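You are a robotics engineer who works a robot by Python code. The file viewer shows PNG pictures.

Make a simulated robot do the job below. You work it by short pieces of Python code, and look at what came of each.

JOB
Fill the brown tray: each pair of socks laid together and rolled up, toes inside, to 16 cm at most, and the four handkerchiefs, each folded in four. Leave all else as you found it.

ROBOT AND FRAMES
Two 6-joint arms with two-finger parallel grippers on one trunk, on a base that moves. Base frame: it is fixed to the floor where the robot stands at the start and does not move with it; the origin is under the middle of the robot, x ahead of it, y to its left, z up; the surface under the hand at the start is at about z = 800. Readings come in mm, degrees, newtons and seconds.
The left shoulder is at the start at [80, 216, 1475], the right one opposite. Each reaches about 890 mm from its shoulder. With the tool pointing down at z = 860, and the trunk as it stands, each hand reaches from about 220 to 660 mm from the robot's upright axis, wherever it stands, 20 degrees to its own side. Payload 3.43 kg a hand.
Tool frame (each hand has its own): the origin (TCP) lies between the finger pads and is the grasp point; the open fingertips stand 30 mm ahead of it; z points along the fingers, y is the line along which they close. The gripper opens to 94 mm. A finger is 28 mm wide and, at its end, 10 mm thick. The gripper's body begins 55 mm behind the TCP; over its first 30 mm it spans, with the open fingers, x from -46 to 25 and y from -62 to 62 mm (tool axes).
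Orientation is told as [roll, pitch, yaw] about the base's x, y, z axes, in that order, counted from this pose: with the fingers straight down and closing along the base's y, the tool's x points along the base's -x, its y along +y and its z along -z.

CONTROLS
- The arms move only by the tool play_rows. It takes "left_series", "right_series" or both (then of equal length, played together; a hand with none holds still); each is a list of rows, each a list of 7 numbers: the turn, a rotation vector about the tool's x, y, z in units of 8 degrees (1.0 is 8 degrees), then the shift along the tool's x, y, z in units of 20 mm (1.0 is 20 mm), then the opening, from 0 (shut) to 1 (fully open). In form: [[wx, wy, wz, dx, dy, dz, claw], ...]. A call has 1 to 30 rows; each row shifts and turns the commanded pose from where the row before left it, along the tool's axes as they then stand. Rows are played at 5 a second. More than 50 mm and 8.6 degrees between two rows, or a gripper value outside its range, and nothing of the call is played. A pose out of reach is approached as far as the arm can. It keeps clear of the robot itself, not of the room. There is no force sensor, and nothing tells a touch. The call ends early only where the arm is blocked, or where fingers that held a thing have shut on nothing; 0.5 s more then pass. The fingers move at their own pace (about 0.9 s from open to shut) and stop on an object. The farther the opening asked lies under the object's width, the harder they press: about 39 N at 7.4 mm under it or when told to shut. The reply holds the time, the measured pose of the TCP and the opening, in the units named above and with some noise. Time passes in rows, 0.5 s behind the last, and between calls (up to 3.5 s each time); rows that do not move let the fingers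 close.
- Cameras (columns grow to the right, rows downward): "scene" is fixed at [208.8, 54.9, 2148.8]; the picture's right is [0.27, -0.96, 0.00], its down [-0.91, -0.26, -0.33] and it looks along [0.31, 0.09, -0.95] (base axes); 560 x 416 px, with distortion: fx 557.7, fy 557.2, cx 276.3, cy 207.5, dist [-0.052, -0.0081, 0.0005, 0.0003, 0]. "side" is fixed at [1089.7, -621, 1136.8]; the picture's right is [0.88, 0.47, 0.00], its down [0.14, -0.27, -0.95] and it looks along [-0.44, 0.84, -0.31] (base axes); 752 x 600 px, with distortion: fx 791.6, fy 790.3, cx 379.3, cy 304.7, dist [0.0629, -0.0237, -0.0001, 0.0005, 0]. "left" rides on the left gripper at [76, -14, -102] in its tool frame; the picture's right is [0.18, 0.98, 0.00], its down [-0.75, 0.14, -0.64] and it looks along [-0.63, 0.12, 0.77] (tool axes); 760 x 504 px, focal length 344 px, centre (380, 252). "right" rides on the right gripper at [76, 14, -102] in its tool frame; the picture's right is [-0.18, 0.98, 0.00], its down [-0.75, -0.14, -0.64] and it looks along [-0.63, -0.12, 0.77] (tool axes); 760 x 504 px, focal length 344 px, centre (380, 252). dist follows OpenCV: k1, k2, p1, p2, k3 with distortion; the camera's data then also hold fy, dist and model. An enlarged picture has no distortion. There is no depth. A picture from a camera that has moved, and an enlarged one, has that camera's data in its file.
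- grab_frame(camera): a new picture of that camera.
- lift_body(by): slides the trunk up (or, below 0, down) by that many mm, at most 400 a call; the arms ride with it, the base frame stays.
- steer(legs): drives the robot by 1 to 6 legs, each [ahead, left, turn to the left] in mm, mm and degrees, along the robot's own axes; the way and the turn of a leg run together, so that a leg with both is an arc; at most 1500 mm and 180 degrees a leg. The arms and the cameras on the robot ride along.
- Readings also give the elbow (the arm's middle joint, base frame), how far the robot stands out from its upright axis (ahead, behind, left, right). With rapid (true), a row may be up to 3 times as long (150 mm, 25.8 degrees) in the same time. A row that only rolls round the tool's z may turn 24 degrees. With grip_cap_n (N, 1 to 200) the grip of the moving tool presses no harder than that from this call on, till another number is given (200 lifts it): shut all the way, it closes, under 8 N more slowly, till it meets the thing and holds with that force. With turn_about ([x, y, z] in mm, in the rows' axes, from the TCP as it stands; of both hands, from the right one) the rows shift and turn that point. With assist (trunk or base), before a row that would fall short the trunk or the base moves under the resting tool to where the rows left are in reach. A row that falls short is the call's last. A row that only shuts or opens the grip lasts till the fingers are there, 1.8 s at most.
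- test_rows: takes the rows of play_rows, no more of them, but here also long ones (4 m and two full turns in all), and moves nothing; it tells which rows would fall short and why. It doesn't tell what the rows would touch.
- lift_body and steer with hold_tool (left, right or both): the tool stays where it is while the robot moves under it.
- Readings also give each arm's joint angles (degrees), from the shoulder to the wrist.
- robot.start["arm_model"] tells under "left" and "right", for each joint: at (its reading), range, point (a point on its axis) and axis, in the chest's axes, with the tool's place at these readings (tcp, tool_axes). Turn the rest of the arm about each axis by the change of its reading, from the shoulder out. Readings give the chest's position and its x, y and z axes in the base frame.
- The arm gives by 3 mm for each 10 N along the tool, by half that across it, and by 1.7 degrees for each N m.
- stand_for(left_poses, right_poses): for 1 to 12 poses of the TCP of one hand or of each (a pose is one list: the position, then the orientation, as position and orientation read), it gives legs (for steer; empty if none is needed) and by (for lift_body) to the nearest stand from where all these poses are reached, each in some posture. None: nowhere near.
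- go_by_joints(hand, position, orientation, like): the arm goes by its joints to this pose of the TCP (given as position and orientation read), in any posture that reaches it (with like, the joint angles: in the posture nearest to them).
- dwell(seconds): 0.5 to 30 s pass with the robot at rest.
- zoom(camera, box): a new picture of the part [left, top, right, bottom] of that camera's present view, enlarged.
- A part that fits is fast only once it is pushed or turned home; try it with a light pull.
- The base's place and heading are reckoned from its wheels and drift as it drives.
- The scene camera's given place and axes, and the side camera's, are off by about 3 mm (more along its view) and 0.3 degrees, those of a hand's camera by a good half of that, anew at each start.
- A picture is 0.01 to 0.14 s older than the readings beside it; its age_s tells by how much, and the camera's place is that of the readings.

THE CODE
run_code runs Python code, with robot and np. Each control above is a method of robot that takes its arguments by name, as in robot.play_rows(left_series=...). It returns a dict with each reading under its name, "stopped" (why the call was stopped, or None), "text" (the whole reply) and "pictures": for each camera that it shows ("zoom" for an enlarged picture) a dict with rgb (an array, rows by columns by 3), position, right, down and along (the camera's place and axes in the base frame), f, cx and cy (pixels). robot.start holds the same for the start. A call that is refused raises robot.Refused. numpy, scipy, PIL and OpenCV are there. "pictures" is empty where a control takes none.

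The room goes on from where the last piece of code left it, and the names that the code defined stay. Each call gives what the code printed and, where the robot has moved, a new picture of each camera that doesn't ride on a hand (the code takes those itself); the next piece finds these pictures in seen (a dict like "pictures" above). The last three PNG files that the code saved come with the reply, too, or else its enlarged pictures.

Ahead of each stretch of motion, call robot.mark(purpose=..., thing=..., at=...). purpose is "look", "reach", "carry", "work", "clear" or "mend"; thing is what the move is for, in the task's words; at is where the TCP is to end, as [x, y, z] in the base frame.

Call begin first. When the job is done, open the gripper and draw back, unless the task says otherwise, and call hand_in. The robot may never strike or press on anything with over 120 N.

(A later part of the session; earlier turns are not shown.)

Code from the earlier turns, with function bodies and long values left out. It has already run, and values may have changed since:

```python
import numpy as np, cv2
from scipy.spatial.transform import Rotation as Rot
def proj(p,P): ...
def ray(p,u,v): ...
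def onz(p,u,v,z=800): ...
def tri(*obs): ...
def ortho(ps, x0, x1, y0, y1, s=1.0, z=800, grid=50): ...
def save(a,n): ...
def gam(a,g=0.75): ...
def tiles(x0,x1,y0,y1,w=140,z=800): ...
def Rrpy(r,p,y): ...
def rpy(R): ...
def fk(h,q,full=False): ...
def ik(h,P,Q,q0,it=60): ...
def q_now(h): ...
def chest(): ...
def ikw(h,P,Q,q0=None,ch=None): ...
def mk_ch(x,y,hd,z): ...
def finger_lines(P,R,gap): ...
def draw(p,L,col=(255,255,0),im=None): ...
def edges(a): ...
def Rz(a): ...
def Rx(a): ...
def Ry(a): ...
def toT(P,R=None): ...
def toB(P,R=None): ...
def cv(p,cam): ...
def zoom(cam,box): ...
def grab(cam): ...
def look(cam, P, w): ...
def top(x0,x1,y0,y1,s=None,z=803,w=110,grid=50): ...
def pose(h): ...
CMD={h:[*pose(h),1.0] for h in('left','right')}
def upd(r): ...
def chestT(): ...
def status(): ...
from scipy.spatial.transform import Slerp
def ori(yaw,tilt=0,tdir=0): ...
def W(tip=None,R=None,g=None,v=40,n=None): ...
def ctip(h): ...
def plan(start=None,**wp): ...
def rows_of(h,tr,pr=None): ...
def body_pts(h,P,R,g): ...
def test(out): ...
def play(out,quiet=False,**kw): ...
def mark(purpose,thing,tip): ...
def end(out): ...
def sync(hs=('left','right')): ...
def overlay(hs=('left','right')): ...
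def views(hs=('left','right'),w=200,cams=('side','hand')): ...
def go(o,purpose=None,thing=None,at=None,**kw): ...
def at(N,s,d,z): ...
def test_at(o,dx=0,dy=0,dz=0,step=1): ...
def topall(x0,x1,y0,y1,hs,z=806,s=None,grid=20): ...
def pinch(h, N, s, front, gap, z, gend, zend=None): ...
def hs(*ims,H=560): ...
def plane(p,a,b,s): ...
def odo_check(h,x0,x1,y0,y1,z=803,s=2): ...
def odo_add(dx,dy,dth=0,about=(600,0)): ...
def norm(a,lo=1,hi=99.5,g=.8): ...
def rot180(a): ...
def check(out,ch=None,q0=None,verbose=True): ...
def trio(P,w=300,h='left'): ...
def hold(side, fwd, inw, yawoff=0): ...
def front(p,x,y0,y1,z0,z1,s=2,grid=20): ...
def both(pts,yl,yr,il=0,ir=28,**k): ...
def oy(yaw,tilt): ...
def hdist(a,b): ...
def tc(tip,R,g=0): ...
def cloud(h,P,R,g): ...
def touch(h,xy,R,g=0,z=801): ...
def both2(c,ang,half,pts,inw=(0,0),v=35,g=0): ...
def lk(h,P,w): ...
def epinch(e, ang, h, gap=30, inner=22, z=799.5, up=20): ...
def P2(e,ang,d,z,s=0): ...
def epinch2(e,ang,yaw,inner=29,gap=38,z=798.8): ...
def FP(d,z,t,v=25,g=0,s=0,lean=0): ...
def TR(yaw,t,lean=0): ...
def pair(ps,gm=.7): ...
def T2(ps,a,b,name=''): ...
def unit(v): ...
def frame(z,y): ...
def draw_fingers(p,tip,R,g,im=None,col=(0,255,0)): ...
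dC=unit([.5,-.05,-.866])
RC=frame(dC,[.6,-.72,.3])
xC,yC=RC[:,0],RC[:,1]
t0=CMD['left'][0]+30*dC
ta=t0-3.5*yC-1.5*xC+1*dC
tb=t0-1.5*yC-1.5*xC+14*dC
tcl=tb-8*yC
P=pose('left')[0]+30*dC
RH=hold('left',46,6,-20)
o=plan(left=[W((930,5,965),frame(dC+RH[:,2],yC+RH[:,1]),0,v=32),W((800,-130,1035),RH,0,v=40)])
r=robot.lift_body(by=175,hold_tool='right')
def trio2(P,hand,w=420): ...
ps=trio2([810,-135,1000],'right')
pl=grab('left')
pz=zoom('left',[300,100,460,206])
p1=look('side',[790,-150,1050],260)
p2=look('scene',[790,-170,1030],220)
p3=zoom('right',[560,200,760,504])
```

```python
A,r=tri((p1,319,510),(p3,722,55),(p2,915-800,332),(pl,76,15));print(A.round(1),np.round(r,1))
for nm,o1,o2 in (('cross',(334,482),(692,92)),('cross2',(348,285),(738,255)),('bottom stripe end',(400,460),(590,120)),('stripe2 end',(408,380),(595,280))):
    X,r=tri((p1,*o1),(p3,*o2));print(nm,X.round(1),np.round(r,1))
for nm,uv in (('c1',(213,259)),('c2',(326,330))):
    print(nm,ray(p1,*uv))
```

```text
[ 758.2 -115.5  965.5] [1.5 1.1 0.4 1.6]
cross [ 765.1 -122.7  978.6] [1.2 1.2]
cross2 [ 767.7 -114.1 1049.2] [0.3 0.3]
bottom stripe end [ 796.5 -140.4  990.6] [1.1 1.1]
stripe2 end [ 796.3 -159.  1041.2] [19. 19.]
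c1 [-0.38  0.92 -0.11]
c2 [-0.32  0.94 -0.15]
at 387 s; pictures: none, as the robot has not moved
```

```python
for rot,az in ((40,0),(32,-8)):
  for tl in (70,80,90):
    Rr=ori(az,tl,az);An=np.array([800,-130,0])+Rz(rot)@(A-[800,-130,0]);d=Rr[:,2]
    t=An+Rz(az)@np.array([22,0,13])
    o=plan(left=[W(None,Rz(rot*.6)@CMD['left'][1],0),W(None,Rz(rot)@CMD['left'][1],0),W()],right=[W((670,-230,965),ori(az/2+5,(50+tl)/2,az/2+5),30),W(t-60*d,Rr,30),W(t,Rr,30,v=20)])
    print(rot,az,tl,t.round());check(o);print(test_at(o)[:200])
```

```text
40 0 70 [ 781. -146.  978.]
left 9 rows; ikerr 0.0 [] qmin [ -34.   17.  115.  -32. -100.  -83.] qmax [-22.  22. 123.  -1. -94. -54.] maxdq 8.0 {'shelf': 27}
right 9 rows; ikerr 0.0 [] qmin [-46. -24.  86. -65. -48.   9.] qmax [-11.  -1. 110.  -6. -32.  73.] maxdq 22.0 {}
 hands apart 40
every row is in reach
40 0 80 [ 781. -146.  978.]
left 9 rows; ikerr 0.0 [] qmin [ -34.   17.  115.  -32. -100.  -83.] qmax [-22.  22. 123.  -1. -94. -54.] maxdq 8.0 {'shelf': 27}
right 9 rows; ikerr 0.0 [] qmin [-47. -25.  78. -89. -46.   9.] qmax [-11.  -1. 109.  -6. -28.  97.] maxdq 27.0 {'table': 99}
 hands apart 67
every row is in reach
40 0 90 [ 781. -146.  978.]
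left 9 rows; ikerr 0.0 [] qmin [ -34.   17.  115.  -32. -100.  -83.] qmax [-22.  22. 123.  -1. -94. -54.] maxdq 8.0 {'shelf': 27}
right 9 rows; ikerr 0.0 [] qmin [ -48.  -26.   68. -112.  -51.   10.] qmax [-11.   2. 108.  -7. -25. 120.] maxdq 33.0 {'table': 77}
 hands apart 97
every row is in reach
32 -8 70 [ 779. -143.  978.]
left 9 rows; ikerr 0.0 [] qmin [-32.  17. 119. -25. -98. -85.] qmax [-21.  20. 123.   0. -94. -61.] maxdq 7.0 {'shelf': 31}
right 9 rows; ikerr 0.0 [] qmin [-51. -24.  82. -69. -60.  14.] qmax [-12.   3. 110. -10. -32.  81.] maxdq 25.0 {}
 hands apart 19
every row is in reach
32 -8 80 [ 779. -143.  978.]
left 9 rows; ikerr 0.0 [] qmin [-32.  17. 119. -25. -98. -85.] qmax [-21.  20. 123.   0. -94. -61.] maxdq 6.0 {'shelf': 31}
right 9 rows; ikerr 0.0 [] qmin [-53. -25.  74. -87. -59.  15.] qmax [-12.   3. 108. -11. -30.  98.] maxdq 30.0 {'table': 99}
 hands apart 46
every row is in reach
32 -8 90 [ 779. -143.  978.]
left 9 rows; ikerr 0.0 [] qmin [-32.  17. 119. -25. -98. -85.] qmax [-21.  20. 123.   0. -94. -61.] maxdq 6.0 {'shelf': 31}
right 9 rows; ikerr 0.0 [] qmin [ -53.  -25.   63. -106.  -63.   16.] qmax [-12.   6. 108. -12. -27. 116.] maxdq 37.0 {'table': 77}
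 hands apart 77
every row is in reach
at 387 s; pictures: scene, side
```

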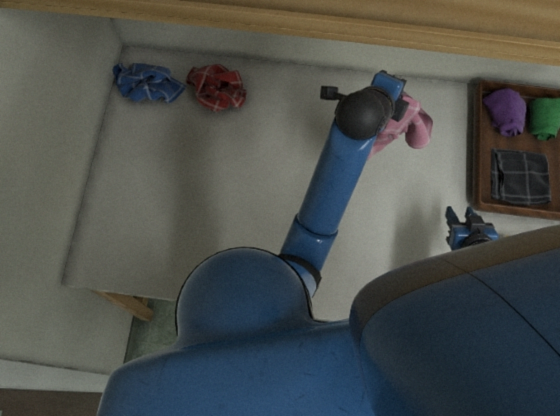

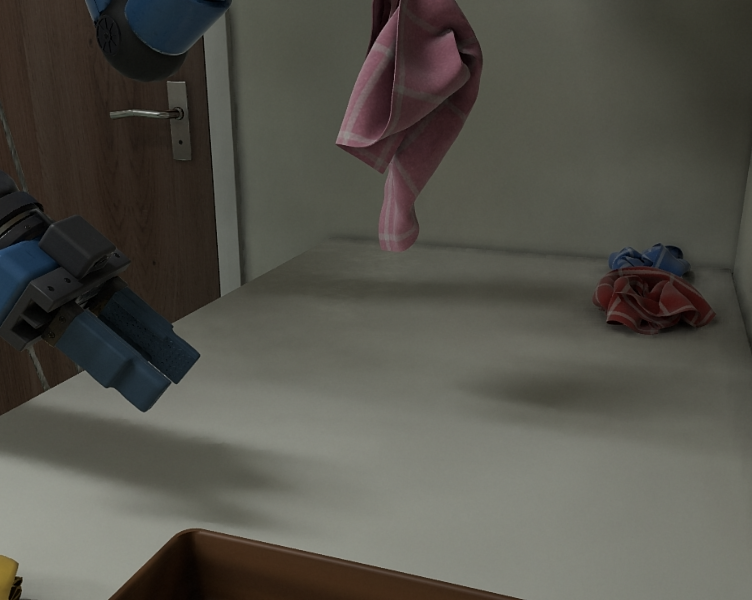

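```python
rot,az,tl=40,0,86
Rr=ori(az,tl,az);An=np.array([800,-130,0])+Rz(rot)@(A-[800,-130,0]);d=Rr[:,2];t=An+[22,0,13]
L0=CMD['left'][1]
o=plan(left=[W(None,Rz(rot*.75)@L0,0),W(None,Rz(rot)@L0,0)],right=[W((675,-225,955),ori(4,64,4),32,v=30),W(t-62*d,Rr,30,v=22,n=5)])
go(o,'reach','pink handkerchief',at=t)
ps=[look('side',An+[10,0,20],150),look('right',An+[10,0,10],130)];save(pair(ps),'a.png');save(gam(grab('right')['rgb'],.7),'b.png')
```

```text
left 10 rows; ikerr 0.0 [] qmin [ -34.   17.  115.  -32. -100.  -84.] qmax [-21.  22. 123.  -0. -94. -54.] maxdq 7.0 {'shelf': 27}
right 10 rows; ikerr 0.0 [] qmin [-49. -24.  81. -99. -49.   5.] qmax [ -9.  -7. 107.  -3. -29. 107.] maxdq 20.0 {'table': 90}
 hands apart 83
left tip [ 799.7 -129.7 1209.7] rpy [ 46.2  -4.2 -74.4] gap 1.7 err [-0.3  0.2  0.9] 0.3 q [-34.3  21.9 115.6 -32.1 -99.8 -54.5]
right tip [ 717.9 -146.5  984.2] rpy [  3.1 -85.9  -3.1] gap 30.0 err [-0.9 -0.7  1.4] 0.2 q [-48.6  -7.2  81.8 -98.2 -48.7 107.1]
chest [ 213.1 -145.2 1484.9] t 389.7 stopped None out [600.0, 390.0, 370.0, 380.0]
at 391 s; pictures: scene, side, a.png, b.png
```

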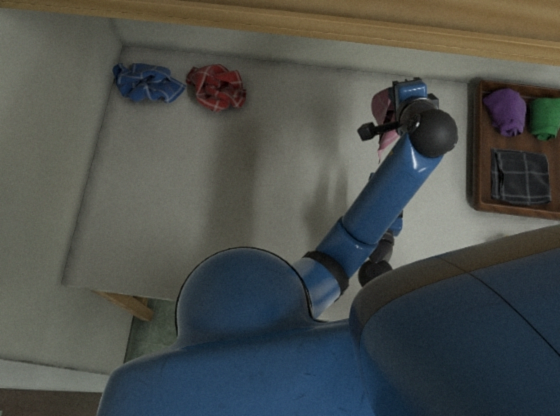

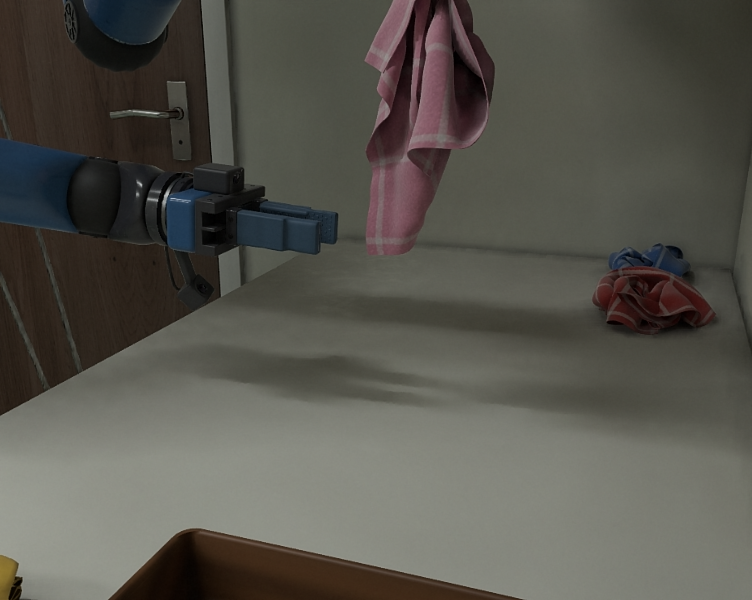

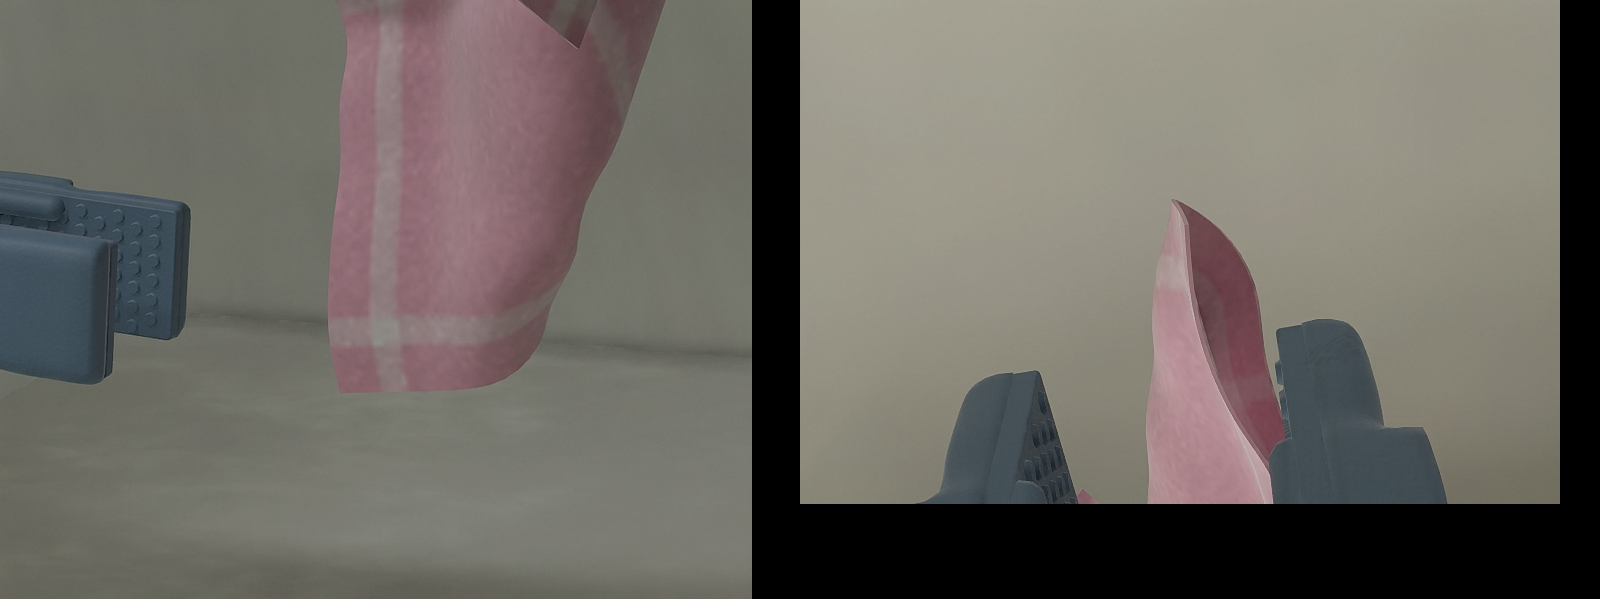

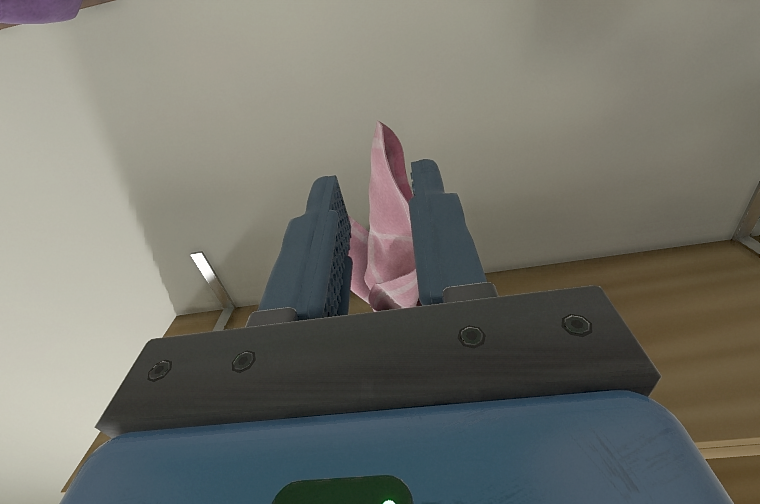

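```python
for uv in ((373,200),(386,222),(392,280)):
    X,r=tri((ps[0],339,393),(ps[1],*uv));print(uv,X.round(1),np.round(r,1))
X,r=tri((ps[0],328,333),(ps[1],398,335));print('side edge at stripe',X.round(1),np.round(r,1))
X,r=tri((ps[0],385,333),(ps[1],380,285));print('cross',X.round(1),np.round(r,1))
save(gam(zoom('right',[350,110,430,190])['rgb'],.7),'a.png')
```

```text
(373, 200) [ 759.9 -144.6  964.8] [0.7 0.7]
(386, 222) [ 759.1 -143.4  966.4] [1.1 1.1]
(392, 280) [ 758.4 -144.7  970.9] [5.5 5.5]
side edge at stripe [ 756.4 -144.8  981.4] [3.7 3.7]
cross [ 770.2 -147.   980.2] [0.9 0.9]
at 391 s; pictures: a.png
```

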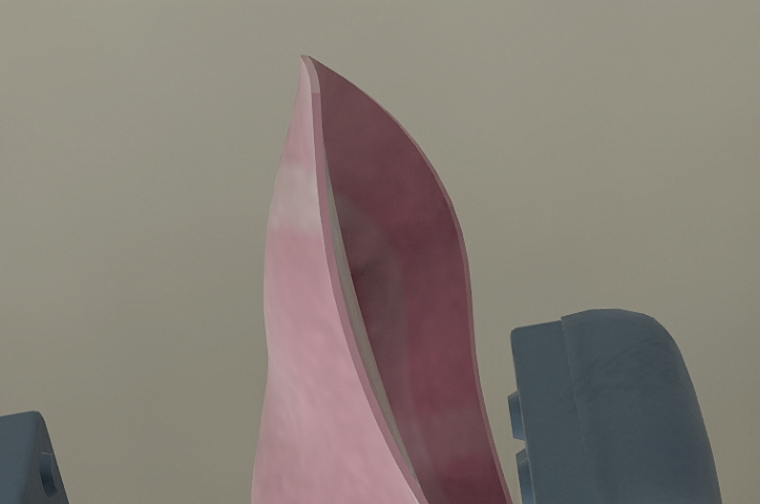

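```python
t=np.array([779.5,-145,977.5])
o=plan(right=[W(t,Rr,28,v=22),W(None,None,0,n=3),W(None,None,0,n=1)]);go(o,'reach','pink handkerchief',at=t)
ps=[look('side',t,150),look('right',t,130)];save(pair(ps),'c.png')
RHr=hold('right',48,0,0)
o=plan(left=[W((790,-40,1180),hold('left',48,6,5),0,v=30),W((780,30,1130),hold('left',48,6,0),0,v=30)],right=[W((785,-180,1020),Rot.from_matrix(np.array([Rr,RHr])).mean().as_matrix(),0,v=30),W((795,-185,1110),RHr,0,v=30)])
check(o);print([round(np.linalg.norm((a[0]+30*a[1][:,2])-(b[0]+30*b[1][:,2]))) for a,b in zip(o['left'],o['right'])]);print(test_at(o))
```

```text
right 7 rows; ikerr 0.0 [] qmin [ -44.   -3.   72. -104.  -45.  109.] qmax [ -41.    1.   77. -101.  -42.  112.] maxdq 4.0 {'table': 85}
left tip [ 799.8 -129.5 1209.6] rpy [ 46.2  -4.2 -74.4] gap 1.7 err [-0.2  0.4  0.8] 0.3 q [-34.3  21.9 115.6 -32.1 -99.8 -54.5]
right tip [ 778.8 -145.5  978.4] rpy [  3.6 -86.   -3.6] gap 5.3 err [-0.7 -0.5  0.9] 0.3 q [ -40.9    0.3   72.7 -103.4  -41.7  111.4]
chest [ 213.4 -145.  1484.9] t 393.0 stopped None out [600.0, 390.0, 370.0, 380.0]
left 12 rows; ikerr 0.0 [] qmin [-32.   0. 118. -29. -98. -89.] qmax [ -2.  20. 129.   4. -79. -58.] maxdq 4.0 {'shelf': 32}
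right 12 rows; ikerr 0.0 [] qmin [-38.  -7.  78. -98. -78. -66.] qmax [-27.   7. 114. -20. -26.  98.] maxdq 24.0 {'table': 91}
 hands apart 115
[228, 224, 220, 217, 215, 213, 210, 208, 207, 207, 210, 216]
every row is in reach
at 394 s; pictures: scene, side, c.png
```

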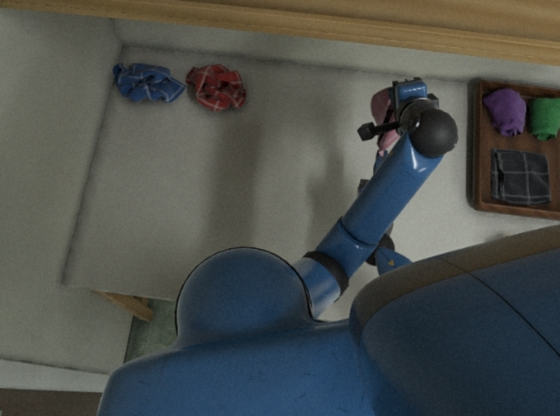

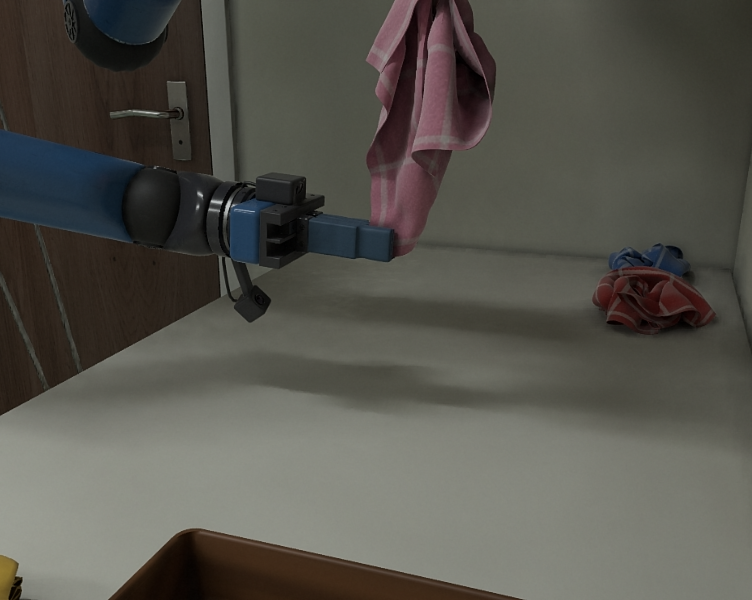

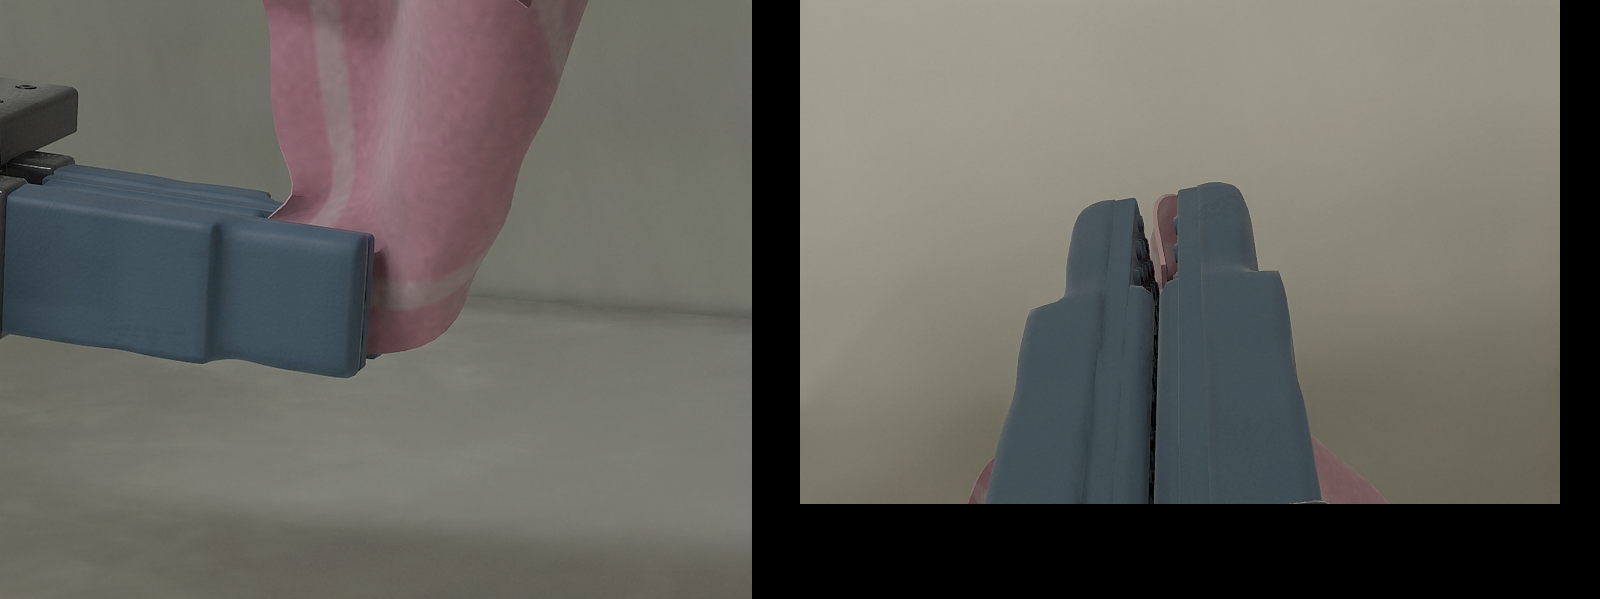

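```python
r=robot.grab_frame(camera='right');print(r['text'][:600])
p=zoom('right',[320,140,440,220]);q=look('side',t,60);save(pair([p,q]),'a.png')
```

```text
taken
at 394 s; pictures: a.png
```

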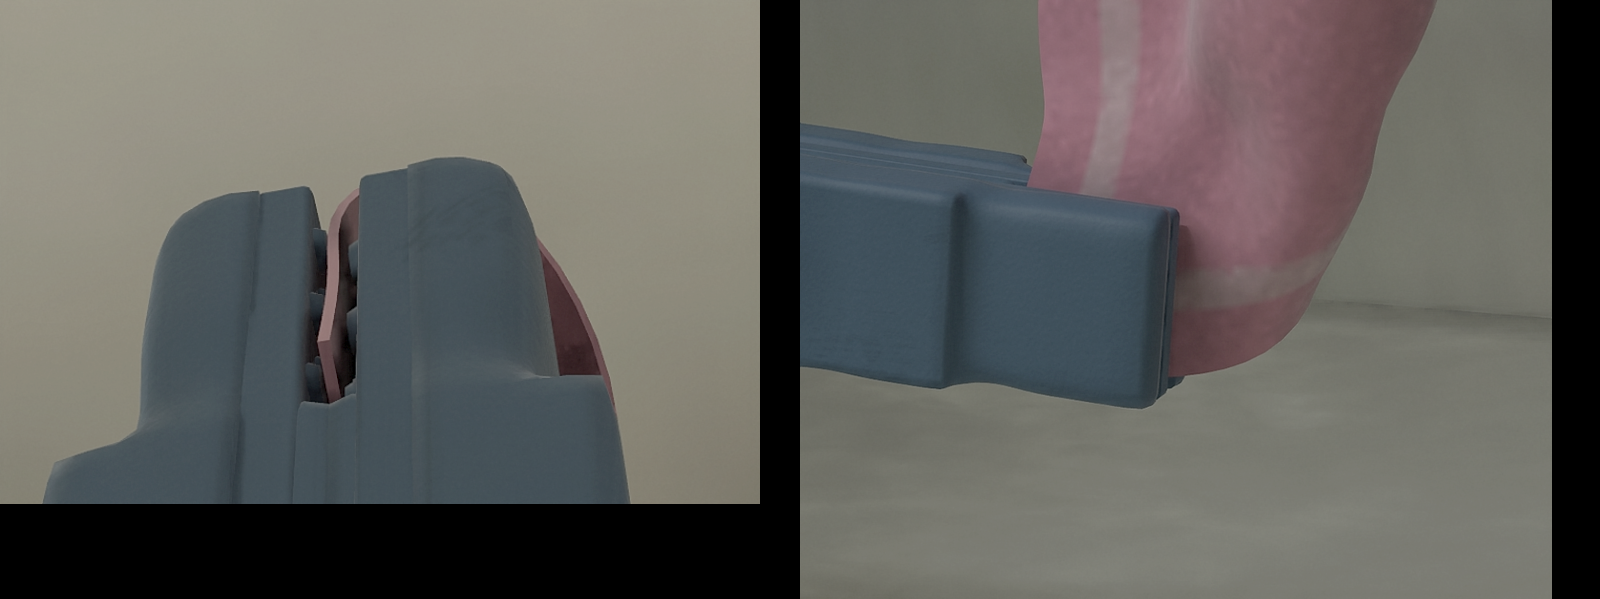

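```python
o=plan(left=[W((790,-30,1180),hold('left',48,6,5),0,v=30),W((785,55,1130),hold('left',48,6,0),0,v=30)],right=[W((785,-180,1020),Rot.from_matrix(np.array([Rr,RHr])).mean().as_matrix(),0,v=30),W((795,-185,1120),RHr,0,v=30)])
go(o,'work','pink handkerchief')
ps=trio2([790,-65,1020],'left',380)
```

```text
left 12 rows; ikerr 0.0 [] qmin [-32.   1. 119. -29. -98. -93.] qmax [  2.  19. 129.   7. -80. -58.] maxdq 4.0 {'shelf': 33}
right 12 rows; ikerr 0.0 [] qmin [-38.  -7.  78. -99. -80. -66.] qmax [-27.   8. 116. -20. -26.  98.] maxdq 24.0 {'table': 91}
 hands apart 121
left tip [ 785.1   55.2 1129.9] rpy [ 48.1  -4.2 -94.6] gap 1.7 err [ 0.2  0.3 -0.1] 0.2 q [  2.3   0.8 126.6   7.8 -79.8 -92.6]
right tip [ 793.7 -185.  1121.4] rpy [-47.9  -0.1  90.2] gap 1.7 err [-1.2 -0.2  1.4] 0.2 q [-28.6   8.1 116.1 -20.6 -80.4 -66.7]
chest [ 213.6 -145.1 1484.9] t 397.2 stopped None out [590.0, 390.0, 370.0, 380.0]
at 398 s; pictures: scene, side, a.png, b.png
```

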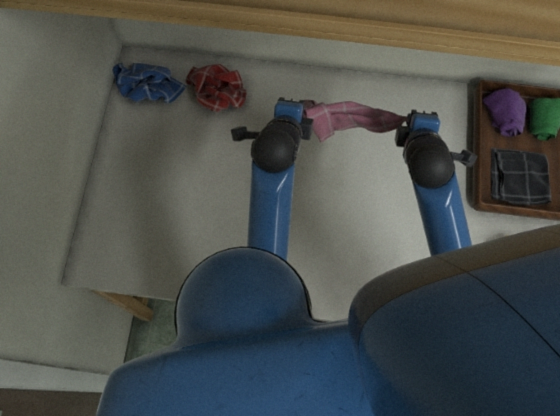

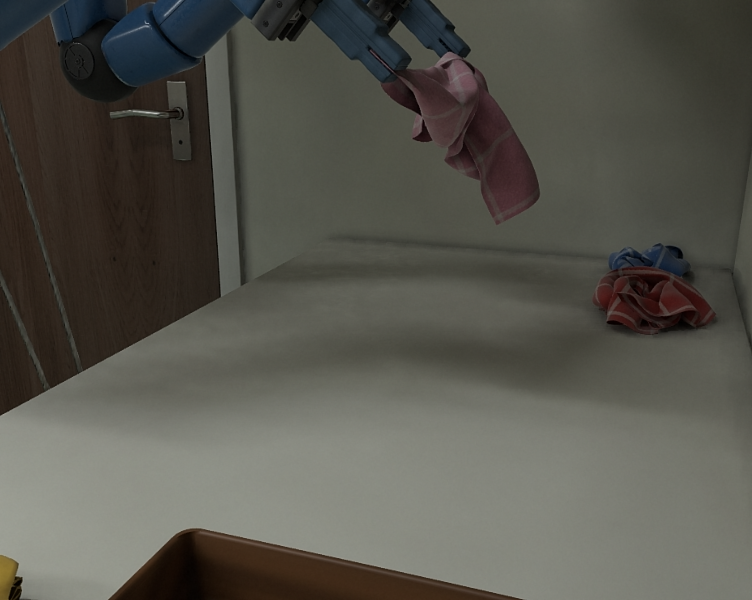

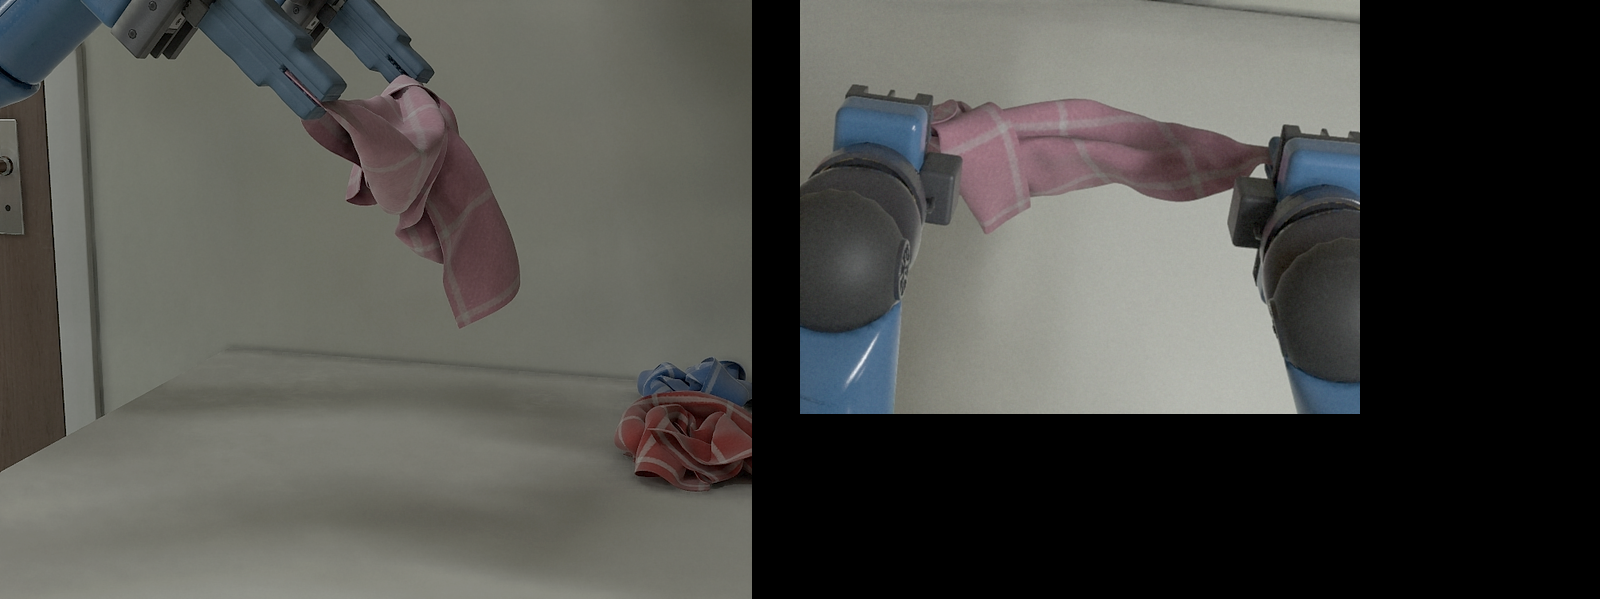

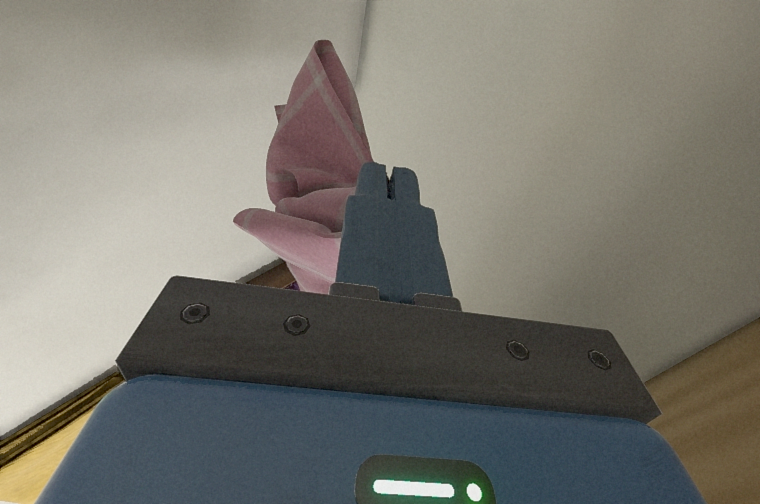

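```python
o=plan(left=[W(None,None,30,n=3),W((745,75,1120),hold('left',50,4,10),34,v=25),W((690,60,1050),ori(-40,54,-3),34,v=30),W((660,10,1000),ori(-5,56,-4),34,v=30)],
       right=[W(None,None,0,n=3),W((797,-180,1140),RHr,0),W((800,-150,1195),RHr,0),W((800,-135,1212),RHr,0)])
go(o,'work','pink handkerchief',at=(800,-135,1212))
robot.dwell(seconds=1)
ps=trio2([810,-120,1000],'left',420)
```

```text
left 15 rows; ikerr 0.0 [] qmin [-15. -29. 122. -15. -80. -93.] qmax [  2.   1. 133.   7. -39.  17.] maxdq 16.0 {}
right 15 rows; ikerr 0.0 [] qmin [-35.   8. 116. -25. -95. -68.] qmax [-29.  21. 118. -21. -80. -66.] maxdq 2.0 {'shelf': 39}
 hands apart 136
left tip [ 660.1    9.4 1000.8] rpy [  0.9 -56.3  -5.2] gap 35.3 err [ 0.  -0.5  0.6] 0.5 q [-15.  -28.9 122.2 -15.1 -38.6  17.6]
right tip [ 799.3 -134.9 1212.8] rpy [-48.   -0.1  90.1] gap 1.7 err [-0.7  0.1  0.8] 0.1 q [-34.5  20.6 117.5 -24.5 -94.9 -67.9]
chest [ 213.4 -144.6 1485. ] t 402.8 stopped None out [590.0, 390.0, 370.0, 380.0]
at 405 s; pictures: scene, side, a.png, b.png
```

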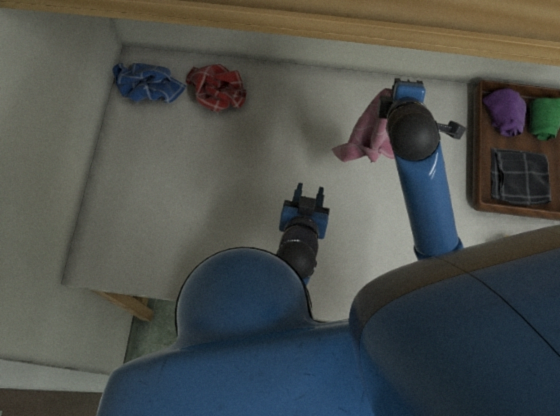

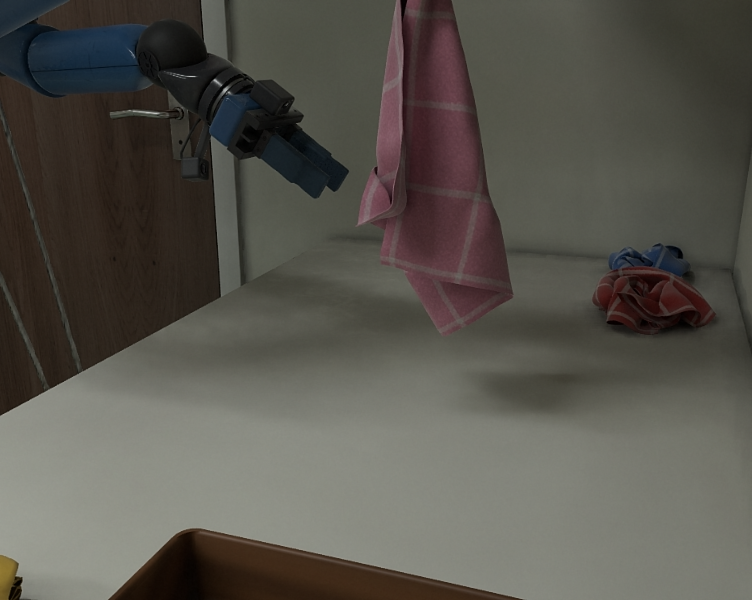

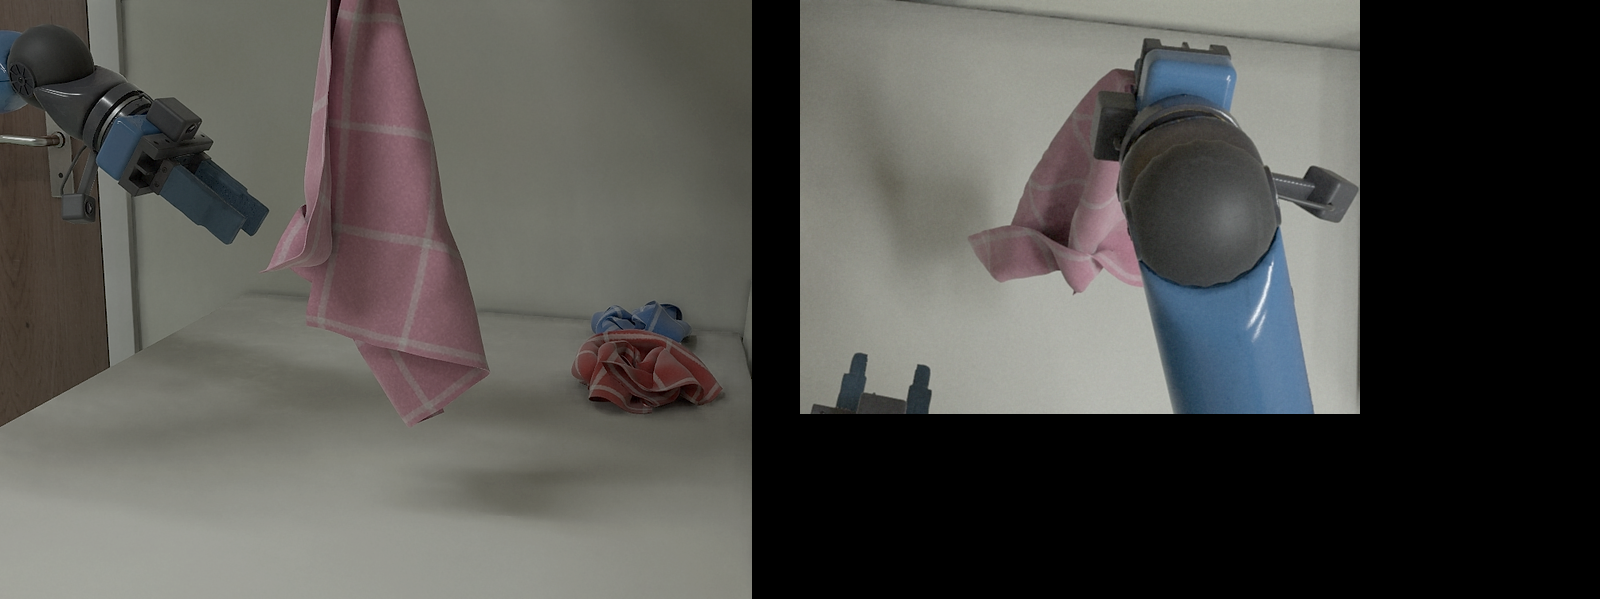

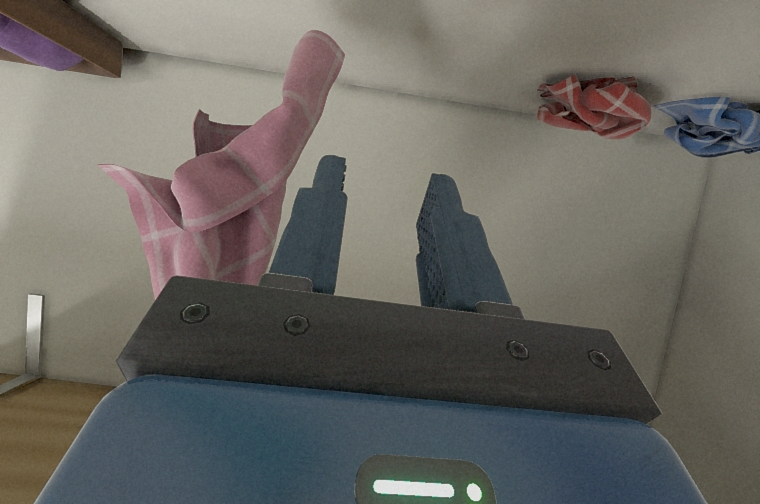

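```python
p1=look('side',[775,-130,985],170);p2=zoom('left',[60,80,300,240]);p3=look('scene',[775,-120,985],160);p4=grab('right')
save(pair([p1,p2]),'a.png');save(pair([p3,p4]),'b.png');save(gam(zoom('side',[300,0,520,176])['rgb'],.7),'c.png')
```

```text
at 407 s; pictures: a.png, b.png, c.png
```

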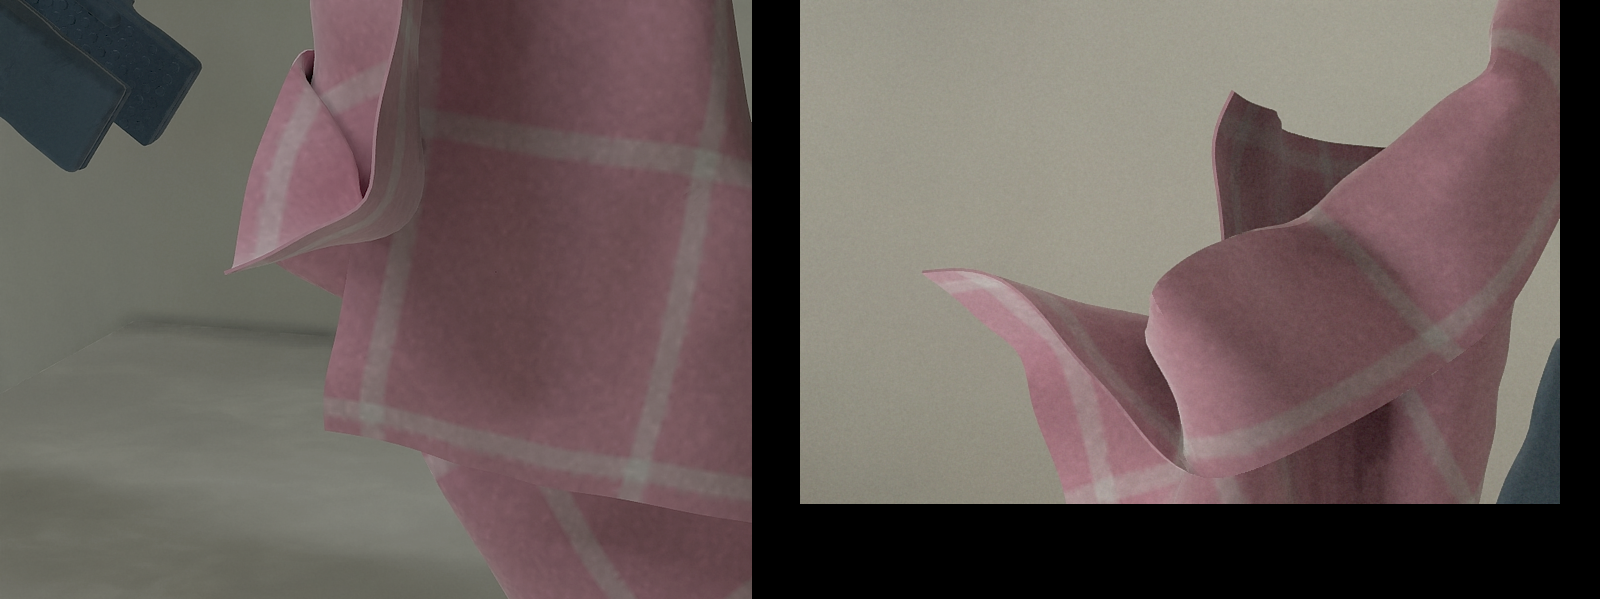

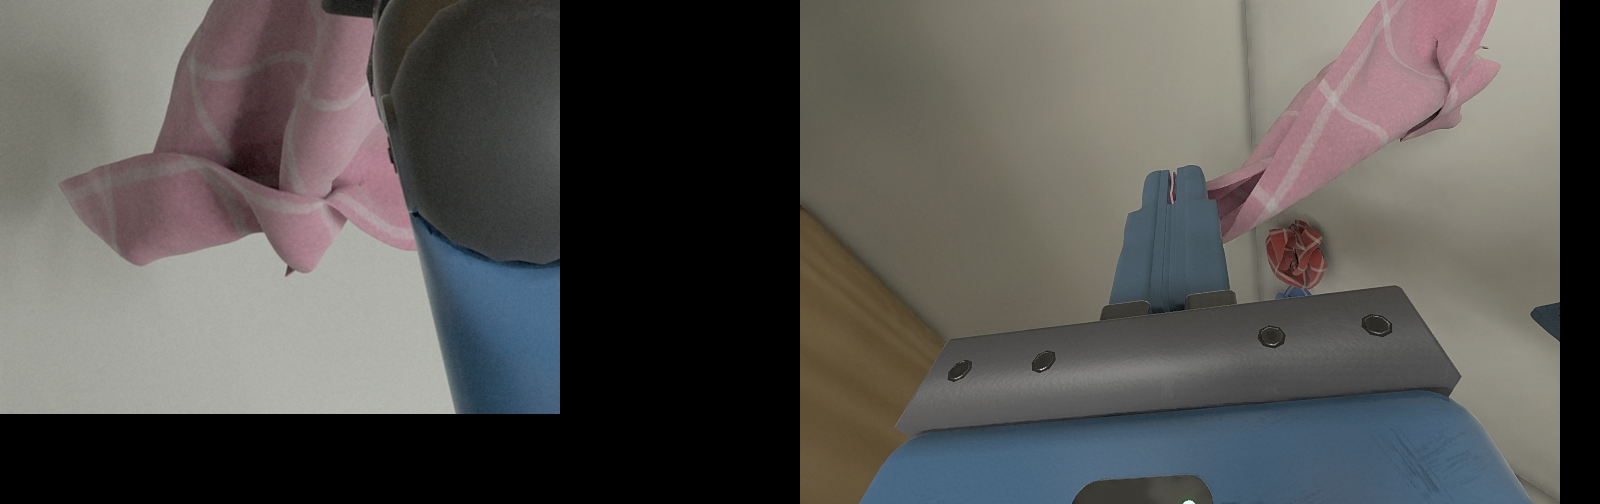

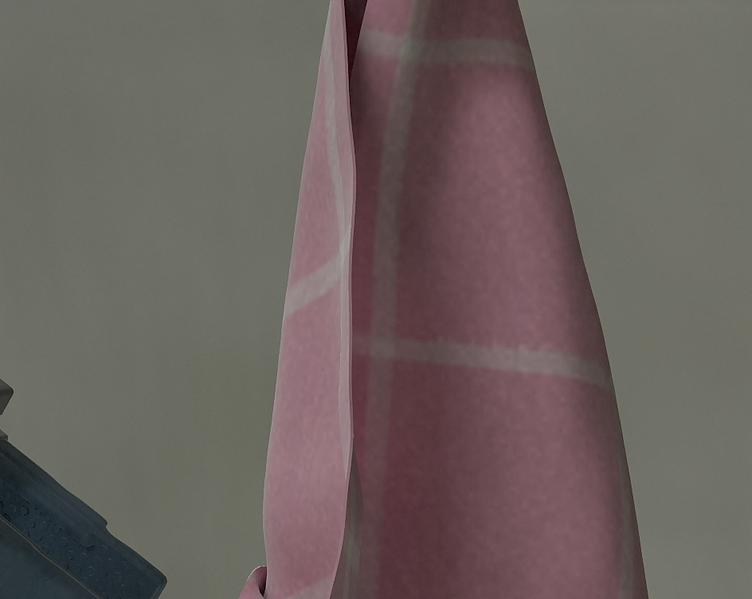

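```python
def T3(name,*obs):
    X,r=tri(*obs);print(name,X.round(1),np.round(r,1));return X
B=T3('B',(p1,225,271),(p2,122,271))
for nm,P in (('B',B),):
    print([proj(p,P)[0].round() for p in (p3,p4)])
D=T3('D',(p1,324,430),(p2,433,92))
T3('e2 top',(p1,305,50),(p2,395,474));T3('e2 top sc',(p1,305,50),(p3,325,200))
T3('e1 kink',(p1,366,200),(p2,218,345));
T3('lobe',(p2,350,300),(p3,305,270));T3('lobe2',(p2,350,335),(p3,330,200))
T3('cross',(p1,268,240),(p2,172,285))
T3('low',(ps[0],410,427),(ps[2],345,55));T3('low2',(ps[0],445,413),(ps[2],345,55))
def epi(pa,uv,pb,im,col=(0,255,0)):
    d=ray(pa,*uv);P=pa['position']+d*np.linspace(30,1600,300)[:,None];q,z=proj(pb,P);m=(z>20)&(np.abs(q)<3000).all(1)
    cv2.polylines(im,[q[m].round().astype(np.int32)],False,col,1,cv2.LINE_AA)
im=gam(p2['rgb'],.7).copy();im3=gam(p3['rgb'],.7).copy()
for uv,c in (((225,271),(0,255,0)),((305,50),(255,255,0)),((366,200),(0,255,255)),((300,235),(255,0,0)),((243,180),(0,0,255))):
    epi(p1,uv,p2,im,c);epi(p1,uv,p3,im3,c)
save(hs(im,im3,H=504),'a.png')
```

```text
B [ 761.4 -190.5 1003.4] [0.2 0.2]
[array([472., 243.]), array([699., -60.])]
D [ 761.1 -125.6  953.5] [0.9 0.9]
e2 top [ 755.1 -122.9 1039.8] [0.1 0.1]
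e2 top sc [ 755.8 -128.2 1040.1] [1.2 1.2]
e1 kink [ 791.2 -188.3 1018.6] [1. 1.]
lobe [ 742.1 -128.3 1003.3] [0.2 0.2]
lobe2 [ 766.8 -137.7 1010.9] [3.8 3.8]
cross [ 767.4 -182.7 1006.8] [1.9 1.9]
low [823.7 -40.7 864.4] [11.3 11.3]
low2 [845.3 -38.1 867.1] [0.7 0.7]
at 407 s; pictures: a.png
```

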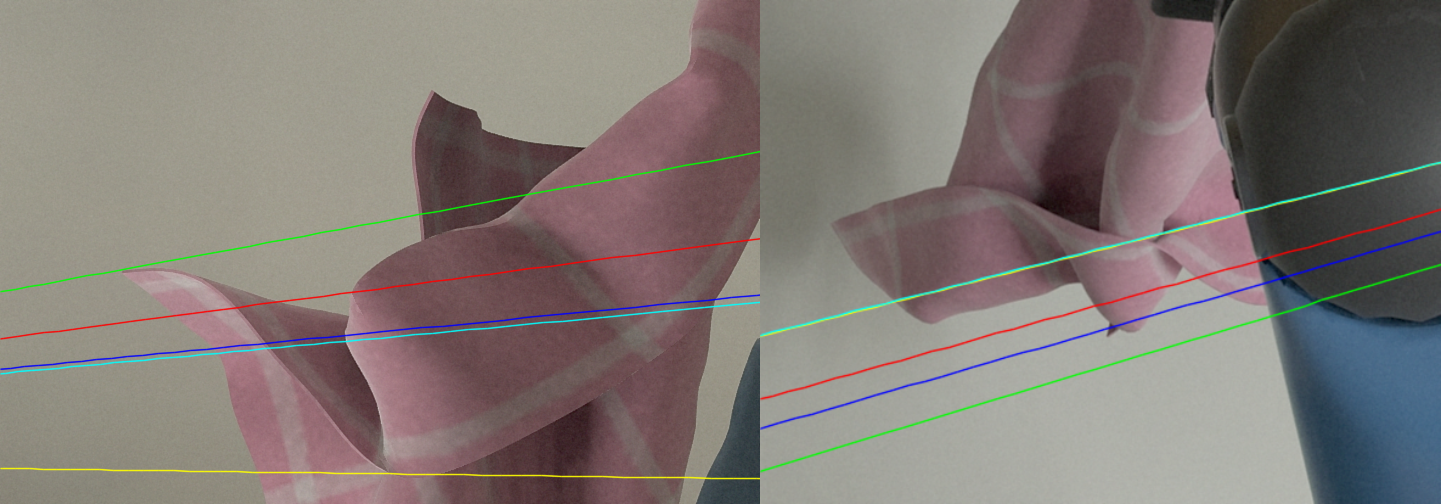

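```python
P0=np.array([800,-135,1212.])
bis=unit([.66,.72,.22]);nrm=unit([-.3,-.1,.95])
for rot,Pn in ((-40,(815,-135,1200)),(-50,(830,-135,1195)),(-45,(830,-100,1195))):
    Pn=np.array(Pn,float);Bn=Pn+Rz(rot)@(B-P0);bn=Rz(rot)@bis;nn=Rz(rot)@nrm
    z=unit([bn[0],bn[1]+.1,0.0]);RL=frame(z,nn);t=Bn+22*bn
    o=plan(right=[W((P0+Pn)/2,Rz(rot*.7)@RHr,0),W(Pn,Rz(rot)@RHr,0),W()],left=[W((660,-70,1000),Rot.from_matrix(np.array([CMD['left'][1],RL])).mean().as_matrix(),30),W(t-60*z,RL,28),W(t,RL,28,v=20)])
    print(rot,Bn.round(),z.round(2));check(o);print(test_at(o)[:200])
```

```text
-40 [ 750. -153.  991.] [0.97 0.23 0.  ]
right 13 rows; ikerr 0.0 [] qmin [ -41.   22.   91.  -50. -107.  -63.] qmax [-36.  34. 115. -30. -96. -32.] maxdq 5.0 {'shelf': 29}
left 13 rows; ikerr 0.0 [] qmin [ -58.  -28.   65. -100.  -72.   29.] qmax [-24.   7. 120. -32. -42.  40.] maxdq 13.0 {}
 hands apart 29
every row is in reach
-50 [ 763. -141.  986.] [1.   0.06 0.  ]
right 14 rows; ikerr 0.0 [] qmin [ -41.   22.   79.  -52. -109.  -62.] qmax [-36.  40. 114. -30. -96. -22.] maxdq 6.0 {'shelf': 3}
left 14 rows; ikerr 0.0 [] qmin [ -53.  -28.   70. -107.  -59.   27.] qmax [-23.   2. 120. -31. -40.  40.] maxdq 13.0 {}
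 hands apart 55
every row is in reach
-45 [ 763. -112.  986.] [0.99 0.14 0.  ]
right 13 rows; ikerr 0.0 [] qmin [ -43.   22.   76.  -51. -107.  -62.] qmax [-37.  41. 114. -30. -96. -23.] maxdq 6.0 {'shelf': 14}
left 13 rows; ikerr 0.0 [] qmin [ -53.  -28.   71. -105.  -63.   29.] qmax [-25.   1. 120. -33. -42.  40.] maxdq 13.0 {}
 hands apart 42
every row is in reach
at 407 s; pictures: scene, side
```

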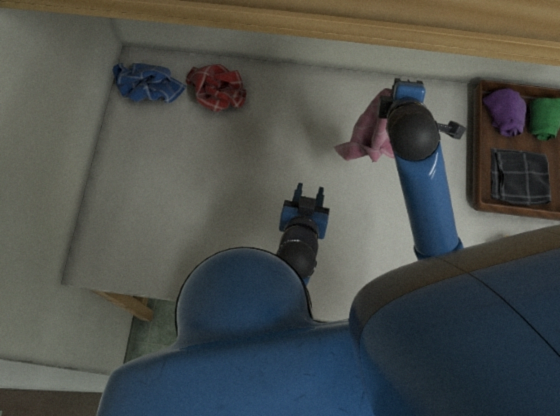

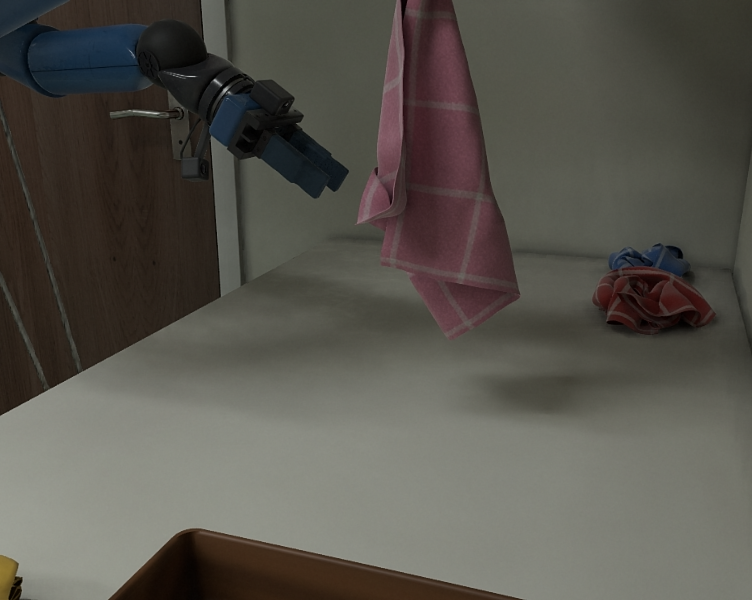

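```python
rot=-45;Pn=np.array([814,-122,1192.]);Bn=Pn+Rz(rot)@(B-P0);bn=Rz(rot)@bis;nn=Rz(rot)@nrm
z=unit([bn[0],bn[1]+.1,0.0]);RL=frame(z,nn);t=Bn+22*bn
def mid(Ra,Rb,f=.5): return Slerp([0,1],Rot.from_matrix(np.array([Ra,Rb])))(f).as_matrix()
o=plan(right=[W(P0*.2+Pn*.8,Rz(rot*.8)@RHr,0),W(Pn,Rz(rot)@RHr,0)],left=[W((660,-70,995),mid(CMD['left'][1],RL),30),W(t-66*z,RL,28)])
go(o,'reach','pink handkerchief',at=t);robot.dwell(seconds=.8)
ps=[look('side',Bn+[15,0,10],150),look('left',Bn+[10,0,5],130)];save(pair(ps),'a.png');save(gam(grab('left')['rgb'],.7),'b.png')
```

```text
right 10 rows; ikerr 0.0 [] qmin [ -43.   22.   84.  -51. -108.  -61.] qmax [-37.  37. 113. -31. -96. -26.] maxdq 7.0 {'shelf': 31}
left 10 rows; ikerr 0.0 [] qmin [-55. -28.  76. -99. -65.  29.] qmax [-24.  -4. 120. -32. -41.  41.] maxdq 14.0 {}
 hands apart 46
left tip [ 703.4 -142.8  988.5] rpy [ 90.  -11.  -81.8] gap 29.0 err [-0.2 -0.2  0.2] 0.2 q [-54.1  -4.   76.1 -99.  -64.1  30.9]
right tip [ 812.8 -122.2 1192.9] rpy [-48.    0.1  45.2] gap 1.7 err [-1.3 -0.2  0.9] 0.2 q [ -42.7   36.8   84.6  -51.5 -108.4  -26. ]
chest [ 213.5 -144.6 1484.9] t 409.3 stopped None out [610.0, 390.0, 370.0, 380.0]
at 411 s; pictures: scene, side, a.png, b.png
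```

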